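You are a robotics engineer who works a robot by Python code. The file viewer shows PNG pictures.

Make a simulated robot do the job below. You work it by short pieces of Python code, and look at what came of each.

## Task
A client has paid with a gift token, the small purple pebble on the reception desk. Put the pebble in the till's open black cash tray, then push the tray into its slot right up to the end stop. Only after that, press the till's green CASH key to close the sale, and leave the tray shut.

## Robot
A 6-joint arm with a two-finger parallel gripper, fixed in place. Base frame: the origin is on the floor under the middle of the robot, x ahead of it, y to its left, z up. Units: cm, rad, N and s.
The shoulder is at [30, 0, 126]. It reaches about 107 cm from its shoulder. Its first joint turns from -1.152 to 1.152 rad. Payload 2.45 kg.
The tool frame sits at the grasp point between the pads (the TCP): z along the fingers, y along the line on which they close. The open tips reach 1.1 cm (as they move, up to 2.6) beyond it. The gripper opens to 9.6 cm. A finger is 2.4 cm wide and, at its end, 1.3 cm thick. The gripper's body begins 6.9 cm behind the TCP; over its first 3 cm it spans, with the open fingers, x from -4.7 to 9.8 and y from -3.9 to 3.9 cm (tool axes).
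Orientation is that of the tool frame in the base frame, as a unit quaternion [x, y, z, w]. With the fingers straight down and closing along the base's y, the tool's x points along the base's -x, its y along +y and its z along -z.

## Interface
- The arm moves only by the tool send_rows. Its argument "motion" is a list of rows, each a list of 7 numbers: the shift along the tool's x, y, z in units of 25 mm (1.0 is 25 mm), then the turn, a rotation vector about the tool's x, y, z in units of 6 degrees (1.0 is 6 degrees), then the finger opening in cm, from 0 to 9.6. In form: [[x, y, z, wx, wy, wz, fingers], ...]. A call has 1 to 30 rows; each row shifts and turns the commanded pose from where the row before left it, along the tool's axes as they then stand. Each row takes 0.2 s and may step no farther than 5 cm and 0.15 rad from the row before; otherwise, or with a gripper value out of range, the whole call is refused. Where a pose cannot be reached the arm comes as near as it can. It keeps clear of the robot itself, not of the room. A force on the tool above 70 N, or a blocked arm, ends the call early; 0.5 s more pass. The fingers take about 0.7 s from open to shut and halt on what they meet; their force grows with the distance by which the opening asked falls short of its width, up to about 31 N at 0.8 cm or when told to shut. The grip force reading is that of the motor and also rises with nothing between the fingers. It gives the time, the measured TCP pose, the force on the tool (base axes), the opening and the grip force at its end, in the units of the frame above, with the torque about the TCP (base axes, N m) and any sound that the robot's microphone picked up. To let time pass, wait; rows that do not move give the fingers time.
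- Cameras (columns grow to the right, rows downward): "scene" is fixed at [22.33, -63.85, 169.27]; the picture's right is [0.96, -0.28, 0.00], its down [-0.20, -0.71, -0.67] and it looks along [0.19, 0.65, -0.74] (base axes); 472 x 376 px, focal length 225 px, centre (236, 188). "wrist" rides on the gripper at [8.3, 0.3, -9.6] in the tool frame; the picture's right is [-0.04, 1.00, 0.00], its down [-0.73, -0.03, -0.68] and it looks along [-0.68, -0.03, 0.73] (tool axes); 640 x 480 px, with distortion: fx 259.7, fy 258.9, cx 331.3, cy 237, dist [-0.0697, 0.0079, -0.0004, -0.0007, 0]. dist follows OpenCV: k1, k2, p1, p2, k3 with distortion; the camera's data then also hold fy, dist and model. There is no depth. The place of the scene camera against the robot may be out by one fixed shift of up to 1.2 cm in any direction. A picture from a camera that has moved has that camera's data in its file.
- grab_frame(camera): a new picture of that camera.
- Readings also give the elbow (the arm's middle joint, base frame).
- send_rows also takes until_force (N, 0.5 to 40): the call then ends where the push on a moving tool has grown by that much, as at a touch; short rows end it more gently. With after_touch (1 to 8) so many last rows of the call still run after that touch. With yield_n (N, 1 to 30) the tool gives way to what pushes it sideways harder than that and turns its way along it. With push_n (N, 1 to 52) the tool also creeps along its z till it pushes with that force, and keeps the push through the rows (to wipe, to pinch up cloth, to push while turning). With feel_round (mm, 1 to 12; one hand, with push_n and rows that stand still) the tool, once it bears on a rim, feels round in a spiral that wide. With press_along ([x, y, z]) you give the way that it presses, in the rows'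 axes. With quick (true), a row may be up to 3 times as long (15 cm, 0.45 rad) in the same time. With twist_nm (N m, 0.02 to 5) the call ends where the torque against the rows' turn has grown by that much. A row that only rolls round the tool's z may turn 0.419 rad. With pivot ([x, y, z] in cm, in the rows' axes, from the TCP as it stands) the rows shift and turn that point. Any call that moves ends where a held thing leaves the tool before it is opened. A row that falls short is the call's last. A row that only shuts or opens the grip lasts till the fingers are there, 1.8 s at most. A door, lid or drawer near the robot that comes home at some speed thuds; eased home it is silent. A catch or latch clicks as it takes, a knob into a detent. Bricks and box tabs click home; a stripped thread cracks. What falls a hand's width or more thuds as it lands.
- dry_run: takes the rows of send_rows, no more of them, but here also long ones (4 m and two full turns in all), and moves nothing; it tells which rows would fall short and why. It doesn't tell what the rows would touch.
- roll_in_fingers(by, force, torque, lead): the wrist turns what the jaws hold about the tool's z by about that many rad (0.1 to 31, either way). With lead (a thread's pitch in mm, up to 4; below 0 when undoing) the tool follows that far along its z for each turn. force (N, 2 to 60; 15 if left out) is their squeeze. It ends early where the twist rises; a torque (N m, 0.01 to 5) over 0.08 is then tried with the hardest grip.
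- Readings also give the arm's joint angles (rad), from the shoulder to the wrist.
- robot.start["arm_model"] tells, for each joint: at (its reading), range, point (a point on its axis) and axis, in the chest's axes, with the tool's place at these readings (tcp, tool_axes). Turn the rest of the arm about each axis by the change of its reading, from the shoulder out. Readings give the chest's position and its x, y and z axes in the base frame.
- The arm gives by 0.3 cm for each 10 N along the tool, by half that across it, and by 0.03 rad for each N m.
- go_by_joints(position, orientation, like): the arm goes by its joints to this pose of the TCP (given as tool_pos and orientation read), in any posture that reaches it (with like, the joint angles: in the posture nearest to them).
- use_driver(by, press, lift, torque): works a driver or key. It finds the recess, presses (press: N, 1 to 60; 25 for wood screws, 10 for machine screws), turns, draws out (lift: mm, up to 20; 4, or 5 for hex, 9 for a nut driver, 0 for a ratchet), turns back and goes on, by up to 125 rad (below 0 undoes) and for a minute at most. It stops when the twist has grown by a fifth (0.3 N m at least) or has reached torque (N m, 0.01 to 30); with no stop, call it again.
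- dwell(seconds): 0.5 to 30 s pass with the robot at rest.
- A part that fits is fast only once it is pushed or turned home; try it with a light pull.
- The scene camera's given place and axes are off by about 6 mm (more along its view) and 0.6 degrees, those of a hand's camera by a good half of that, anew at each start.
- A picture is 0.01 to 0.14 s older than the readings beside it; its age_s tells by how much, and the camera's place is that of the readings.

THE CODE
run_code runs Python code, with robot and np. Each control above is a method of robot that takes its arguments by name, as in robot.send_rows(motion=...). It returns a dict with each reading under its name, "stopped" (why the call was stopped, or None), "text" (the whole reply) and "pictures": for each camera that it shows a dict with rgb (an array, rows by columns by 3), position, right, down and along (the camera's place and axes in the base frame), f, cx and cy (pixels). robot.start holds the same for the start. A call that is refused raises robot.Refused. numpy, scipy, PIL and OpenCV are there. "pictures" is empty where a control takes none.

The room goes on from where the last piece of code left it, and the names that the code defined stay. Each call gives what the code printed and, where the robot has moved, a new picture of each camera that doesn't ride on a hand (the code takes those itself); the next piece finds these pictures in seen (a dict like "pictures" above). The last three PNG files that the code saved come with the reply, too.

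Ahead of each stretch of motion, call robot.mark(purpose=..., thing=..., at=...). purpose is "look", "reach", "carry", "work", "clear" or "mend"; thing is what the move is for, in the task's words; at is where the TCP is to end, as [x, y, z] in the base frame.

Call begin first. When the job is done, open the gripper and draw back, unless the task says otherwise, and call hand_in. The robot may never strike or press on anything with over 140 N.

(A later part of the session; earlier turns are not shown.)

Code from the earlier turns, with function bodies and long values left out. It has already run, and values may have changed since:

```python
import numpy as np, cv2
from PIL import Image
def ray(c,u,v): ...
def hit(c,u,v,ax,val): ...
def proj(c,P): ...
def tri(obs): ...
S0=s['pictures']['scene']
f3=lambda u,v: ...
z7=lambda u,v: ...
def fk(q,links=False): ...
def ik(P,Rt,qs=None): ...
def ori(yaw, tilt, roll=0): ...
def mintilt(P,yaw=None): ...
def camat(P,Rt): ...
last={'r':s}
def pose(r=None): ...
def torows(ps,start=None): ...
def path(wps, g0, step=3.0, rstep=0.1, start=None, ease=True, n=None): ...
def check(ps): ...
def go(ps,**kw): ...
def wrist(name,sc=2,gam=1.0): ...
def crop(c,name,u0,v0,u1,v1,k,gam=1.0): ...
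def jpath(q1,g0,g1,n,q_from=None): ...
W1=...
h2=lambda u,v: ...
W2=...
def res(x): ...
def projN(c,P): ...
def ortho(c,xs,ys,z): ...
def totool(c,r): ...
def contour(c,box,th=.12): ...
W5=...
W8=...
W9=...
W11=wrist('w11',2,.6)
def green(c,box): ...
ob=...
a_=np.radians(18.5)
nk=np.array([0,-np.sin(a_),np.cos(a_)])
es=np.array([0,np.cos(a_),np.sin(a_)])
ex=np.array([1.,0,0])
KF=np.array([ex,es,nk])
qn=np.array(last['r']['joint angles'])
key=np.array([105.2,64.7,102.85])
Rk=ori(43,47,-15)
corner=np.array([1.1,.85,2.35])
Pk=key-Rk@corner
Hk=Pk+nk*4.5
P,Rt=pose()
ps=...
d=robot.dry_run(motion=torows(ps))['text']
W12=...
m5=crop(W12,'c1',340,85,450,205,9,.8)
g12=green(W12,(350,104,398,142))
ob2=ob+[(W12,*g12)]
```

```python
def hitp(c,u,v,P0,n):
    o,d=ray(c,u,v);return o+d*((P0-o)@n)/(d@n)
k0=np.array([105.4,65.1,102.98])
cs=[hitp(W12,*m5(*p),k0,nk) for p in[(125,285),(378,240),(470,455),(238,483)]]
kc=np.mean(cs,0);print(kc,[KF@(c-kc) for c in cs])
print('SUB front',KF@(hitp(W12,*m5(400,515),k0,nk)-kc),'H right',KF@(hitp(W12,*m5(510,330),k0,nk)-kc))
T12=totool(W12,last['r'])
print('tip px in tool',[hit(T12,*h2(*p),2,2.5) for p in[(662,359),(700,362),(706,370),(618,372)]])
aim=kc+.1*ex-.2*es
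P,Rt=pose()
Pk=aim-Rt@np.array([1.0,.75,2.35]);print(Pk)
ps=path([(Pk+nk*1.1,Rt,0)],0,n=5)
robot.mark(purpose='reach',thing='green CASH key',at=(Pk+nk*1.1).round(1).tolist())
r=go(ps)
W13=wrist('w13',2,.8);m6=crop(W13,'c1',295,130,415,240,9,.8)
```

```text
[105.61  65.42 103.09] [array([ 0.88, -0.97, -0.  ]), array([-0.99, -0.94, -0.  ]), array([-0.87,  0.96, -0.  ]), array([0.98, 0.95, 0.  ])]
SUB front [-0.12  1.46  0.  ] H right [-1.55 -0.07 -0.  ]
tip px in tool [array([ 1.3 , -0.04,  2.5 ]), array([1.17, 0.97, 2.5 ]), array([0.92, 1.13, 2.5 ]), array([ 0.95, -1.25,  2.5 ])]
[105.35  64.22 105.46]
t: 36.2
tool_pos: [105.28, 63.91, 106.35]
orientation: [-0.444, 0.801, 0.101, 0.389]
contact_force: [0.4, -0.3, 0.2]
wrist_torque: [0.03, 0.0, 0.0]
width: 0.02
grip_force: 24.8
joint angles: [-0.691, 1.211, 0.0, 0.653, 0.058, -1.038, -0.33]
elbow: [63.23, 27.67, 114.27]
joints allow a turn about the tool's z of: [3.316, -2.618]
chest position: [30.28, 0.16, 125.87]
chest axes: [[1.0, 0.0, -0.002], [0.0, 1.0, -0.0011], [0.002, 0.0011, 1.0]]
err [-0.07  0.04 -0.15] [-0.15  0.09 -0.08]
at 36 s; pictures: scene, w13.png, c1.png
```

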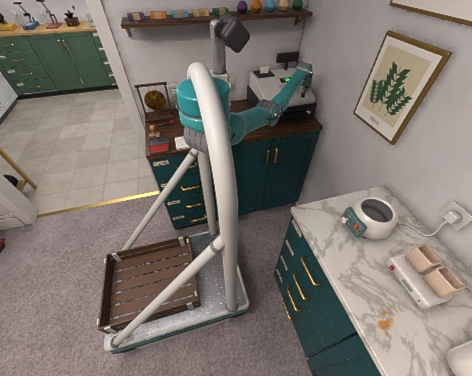

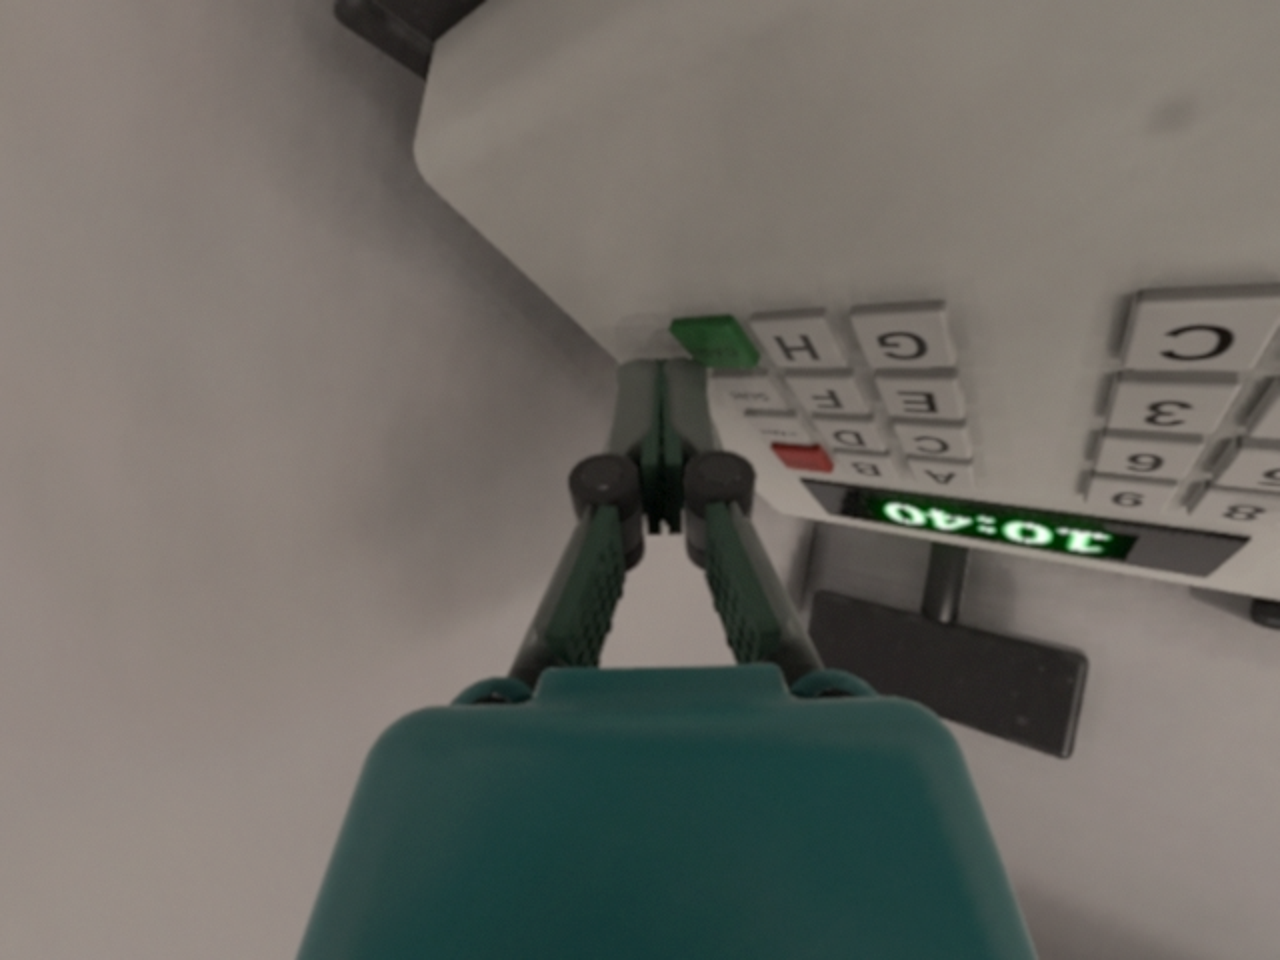

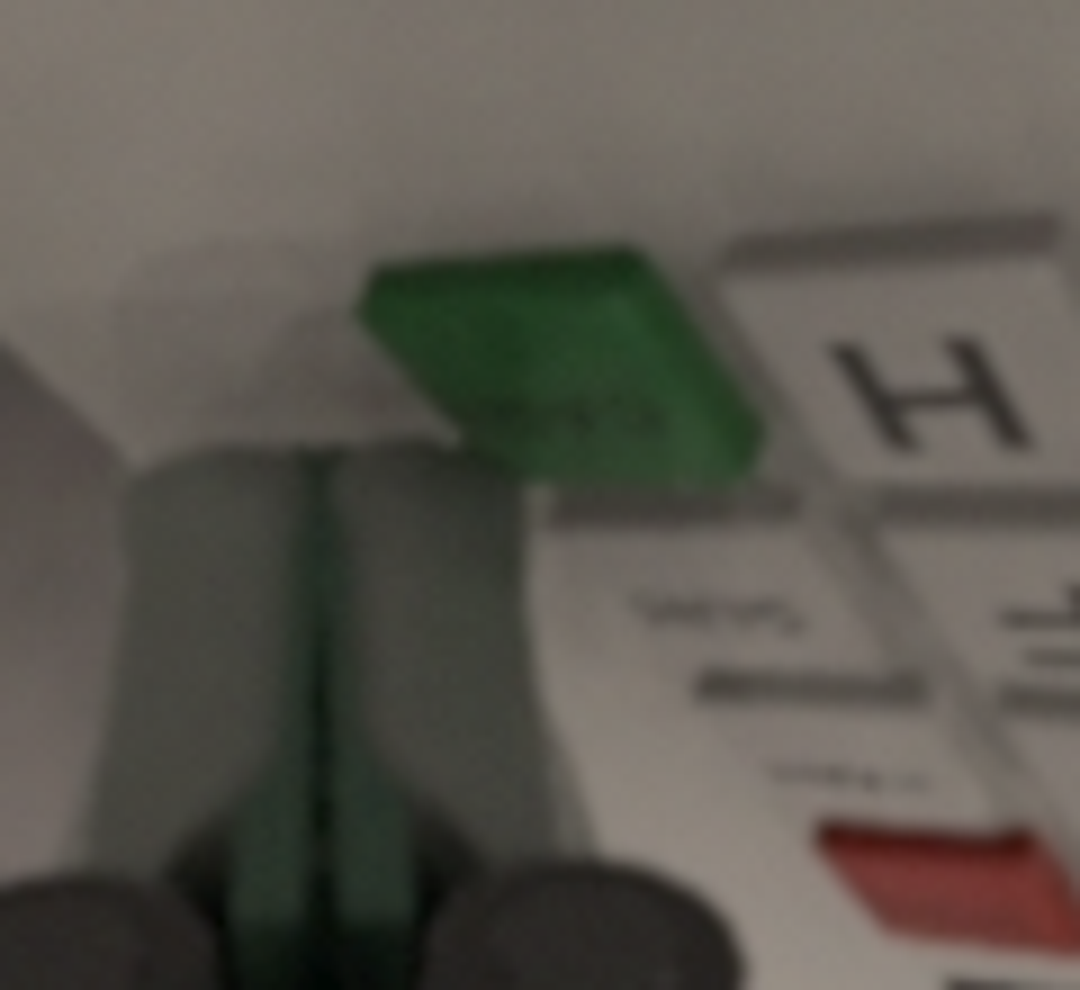

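```python
A12=[(125,285),(378,240),(470,455),(238,483)];A13=[(357,312),(618,290),(745,482),(515,482)]
cs2=[tri([(W12,*m5(*a)),(W13,*m6(*b))]) for a,b in zip(A12,A13)];print(cs2)
print('H',tri([(W12,*m5(650,330)),(W13,*m6(932,395))]))
kc2=np.mean([c[0] for c in cs2],0)
kc3=np.mean([hitp(W13,*m6(*p),k0,nk) for p in A13],0);print(kc,kc2,kc3)
T13=totool(W13,last['r']);P,Rt=pose()
for zt in (2.2,2.5):
  for p in[(440,440),(490,455),(520,485)]:
    ct=hit(T13,*m6(*p),2,zt);print(zt,ct,KF@(P+Rt@ct-kc3),KF@(P+Rt@ct-kc2))
```

```text
[(array([106.39,  64.32, 102.87]), [0.022893351659322235, 0.022893351659337986]), (array([104.62,  64.44, 102.81]), [0.04696710651004541, 0.04696710651003105]), (array([104.8 ,  66.4 , 103.35]), [0.016722792493440893, 0.016722792493447325]), (array([106.73,  66.58, 103.27]), [0.029349197504109727, 0.029349197504127466])]
H (array([103.21,  65.52, 103.11]), [0.01294720287921481, 0.012947202879220349])
[105.61  65.42 103.09] [105.64  65.44 103.07] [105.63  65.39 103.08]
2.2 [1.56 0.44 2.2 ] [ 0.01 -0.85  0.91] [-0.   -0.89  0.92]
2.2 [1.45 0.73 2.2 ] [-0.19 -0.61  0.86] [-0.2  -0.66  0.87]
2.2 [1.24 0.9  2.2 ] [-0.26 -0.36  0.89] [-0.27 -0.4   0.91]
2.5 [1.39 0.45 2.5 ] [ 0.21 -0.62  0.75] [ 0.2  -0.66  0.76]
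2.5 [1.27 0.74 2.5 ] [ 0.01 -0.38  0.69] [ 0.   -0.43  0.71]
2.5 [1.06 0.93 2.5 ] [-0.07 -0.12  0.73] [-0.08 -0.16  0.74]
at 36 s; pictures: none, as the robot has not moved
```

```python
P,Rt=pose()
dn=Rt.T@(-nk)/2.5; sx=Rt.T@(ex*.03+es*.02)/2.5
rows=[[*(dn*.16+(sx if i<3 else 0)),0,0,0,0] for i in range(11)]+[[*(-dn*k),0,0,0,0] for k in(.6,.9,.8)]
rows=[[float(x) for x in r_] for r_ in rows]
robot.mark(purpose='work',thing='green CASH key',at=(P-nk*1.0).round(1).tolist())
r=robot.send_rows(motion=rows,until_force=6,after_touch=3);last['r']=r;print(r['text'])
print(KF@(pose()[0]-P))
W14=wrist('w14',2,.8)
Image.fromarray(robot.grab_frame(camera='scene')['pictures']['scene']['rgb'][50:150,235:335]).resize((1000,1000),Image.BICUBIC).save('s1.png')
```

```text
t: 39.0
tool_pos: [105.35, 63.22, 108.06]
orientation: [-0.444, 0.801, 0.101, 0.389]
contact_force: [-0.5, 0.8, 0.3]
wrist_torque: [-0.01, 0.02, 0.0]
width: 0.02
grip_force: 25.0
joint angles: [-0.686, 1.215, 0.0, 0.688, 0.061, -1.077, -0.333]
elbow: [63.49, 27.26, 114.19]
joints allow a turn about the tool's z of: [3.316, -2.618]
a touch in row 7; it went on from row 12
chest position: [30.34, 0.19, 125.85]
chest axes: [[1.0, 0.0, -0.002], [-0.0001, 1.0, -0.0011], [0.002, 0.0011, 1.0]]
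heard: click
[ 0.07 -0.11  1.84]
at 39 s; pictures: scene, w14.png, s1.png
```

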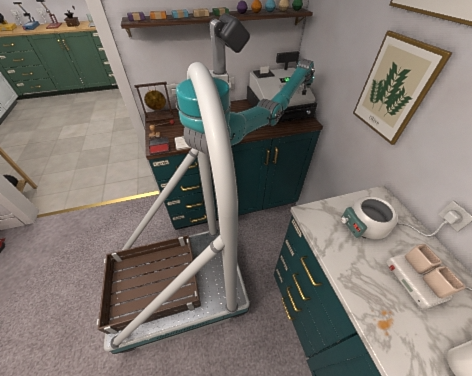

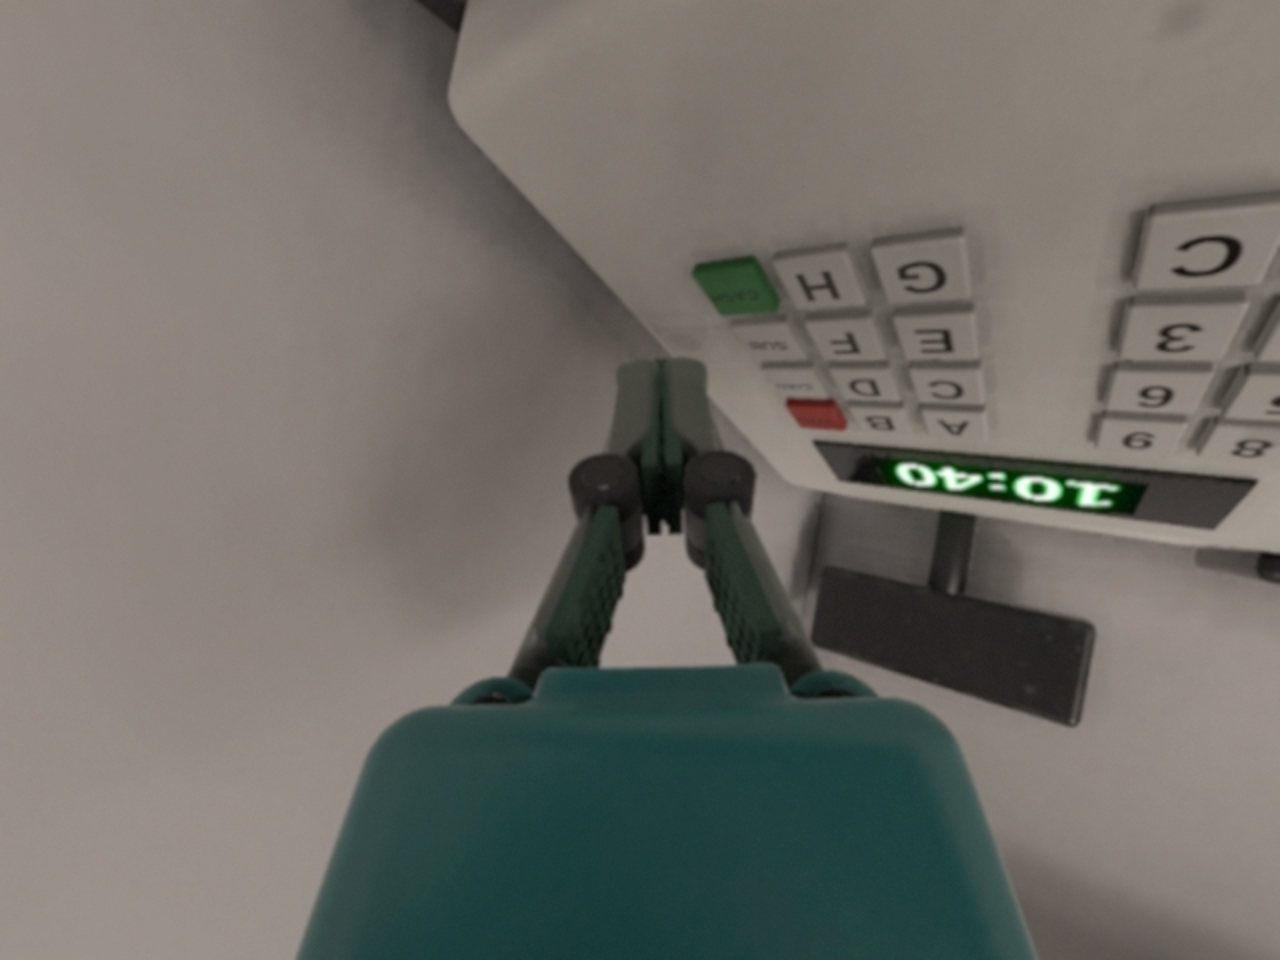

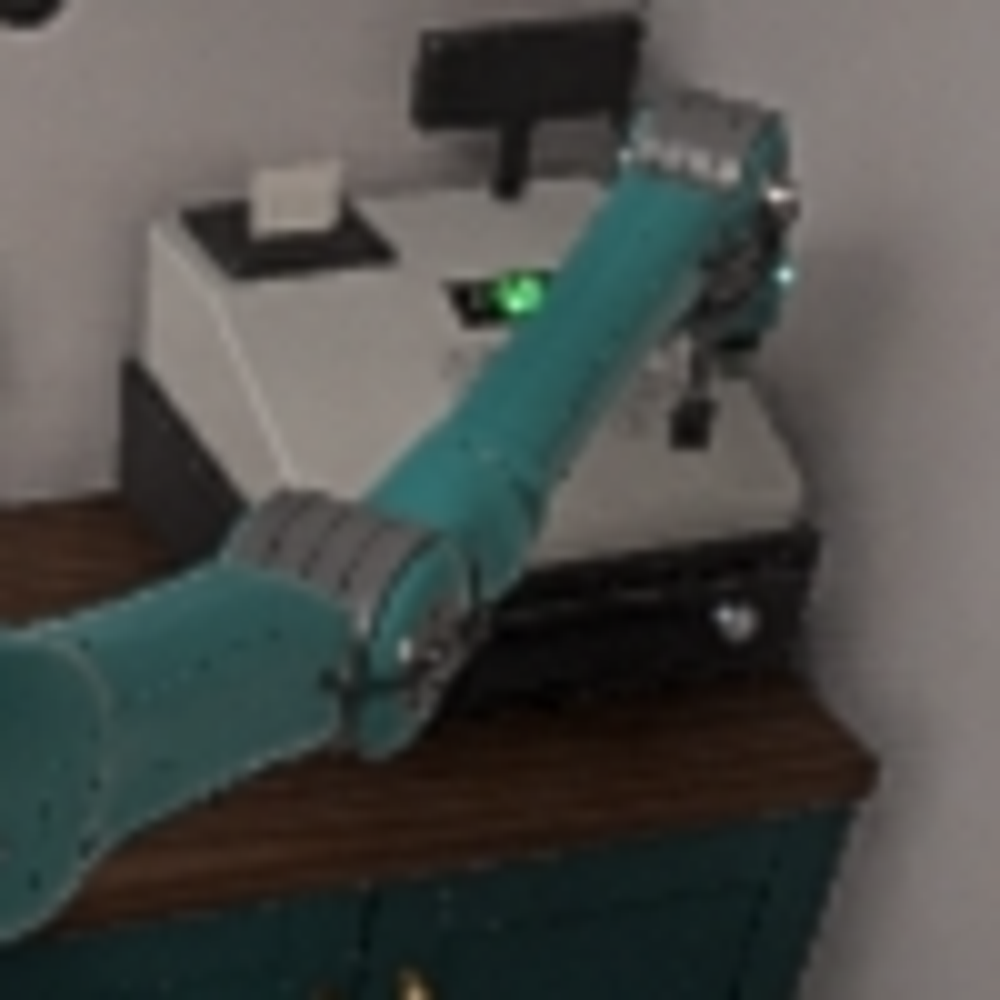

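```python
E=np.array([93,44,108.])
ps=path([((101.5,57.5,110),ori(46,45,-11),3),(E,ori(50,38,0),9.6)],0,step=3,rstep=.09)
d=robot.dry_run(motion=torows(ps))['text'];print(d)
if 'every row' in d:
    robot.mark(purpose='clear',thing='till',at=E.tolist())
    r=go(ps)
    W15=wrist('w15',2,.55)
    S=robot.grab_frame(camera='scene')['pictures']['scene']['rgb']
    Image.fromarray(S).resize((1416,1128),Image.BICUBIC).save('s1.png')
```

```text
every row is in reach
t: 41.3
tool_pos: [93.04, 43.95, 108.22]
orientation: [-0.401, 0.857, 0.136, 0.294]
contact_force: [0.3, -1.0, -0.5]
wrist_torque: [0.03, 0.02, -0.02]
width: 9.59
grip_force: 0.2
joint angles: [-0.557, 0.808, 0.0, 1.635, 0.195, -1.803, -0.211]
elbow: [59.87, 18.28, 98.05]
joints allow a turn about the tool's z of: [3.142, -2.793]
chest position: [30.34, 0.15, 125.85]
chest axes: [[1.0, 0.0001, -0.0019], [-0.0001, 1.0, -0.0007], [0.0019, 0.0007, 1.0]]
err [ 0.04 -0.05  0.22] [-0.25  0.01  0.1 ]
at 41 s; pictures: scene, w15.png, s1.png
```

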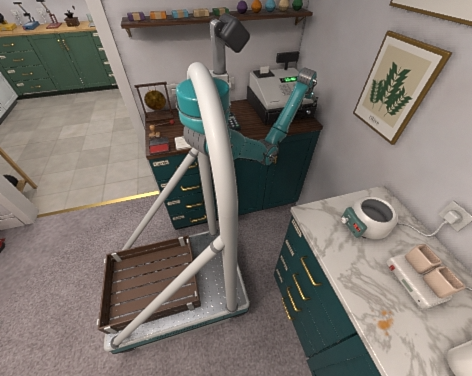

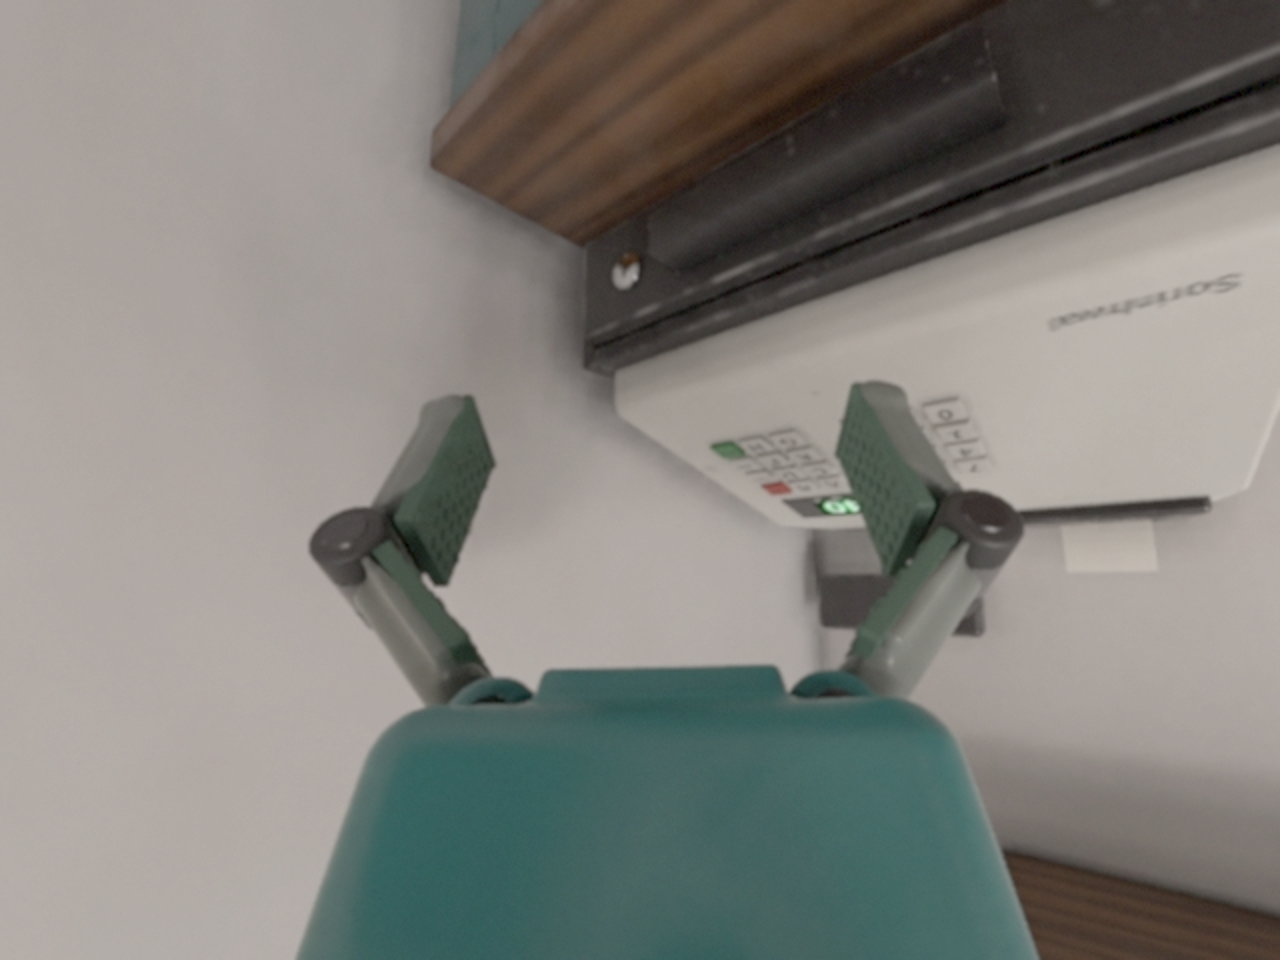

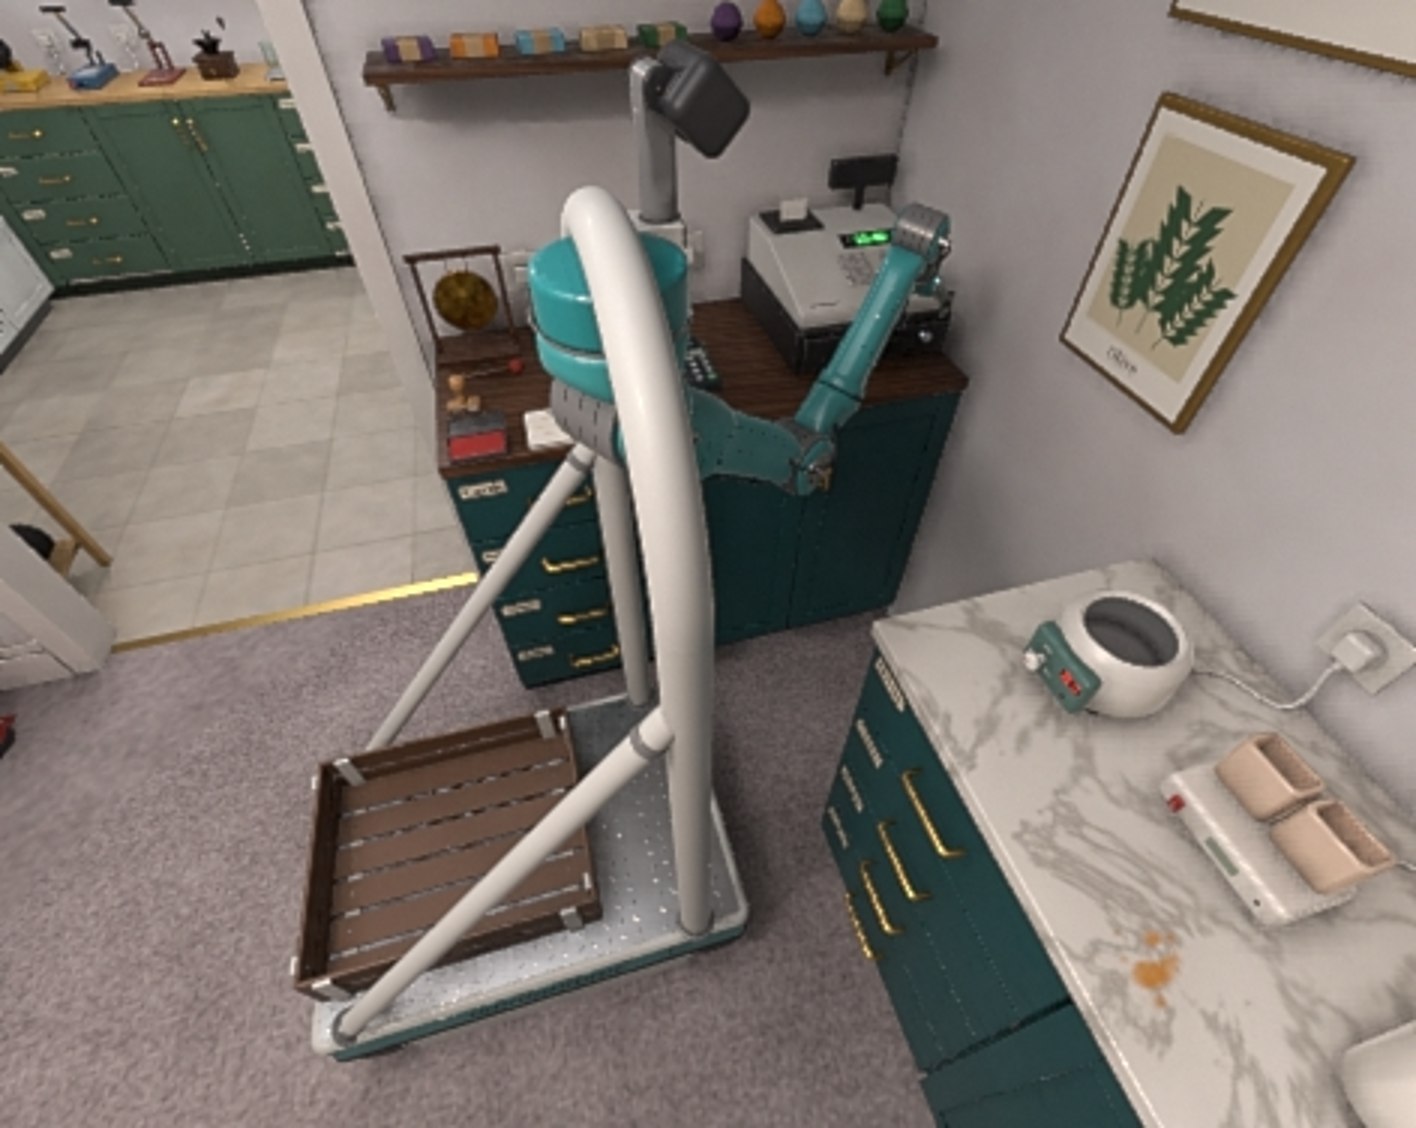

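```python
print('lock now',hit(W15,*h2(624,275),2,hit(W11,*h2(394,463),1,55.0)[2]),'lock at stop',hit(W11,*h2(394,463),1,55.0))
print('panel top front edge',[hit(W15,*h2(*p),2,96.1) for p in[(590,337),(940,183),(1270,48)]])
print('case top front edge',[hit(W15,*h2(*p),2,97.45) for p in[(585,366),(940,232),(1270,110)]])
```

```text
lock now [105.78  55.05  93.32] lock at stop [105.24  55.    93.32]
panel top front edge [array([109.47,  55.51,  96.1 ]), array([88.14, 55.37, 96.1 ]), array([78.49, 55.37, 96.1 ])]
case top front edge [array([111.01,  56.39,  97.45]), array([88.63, 56.62, 97.45]), array([78.58, 56.45, 97.45])]
at 41 s; pictures: none, as the robot has not moved
```

Request:
hand_in()

```text
Handed in.
```

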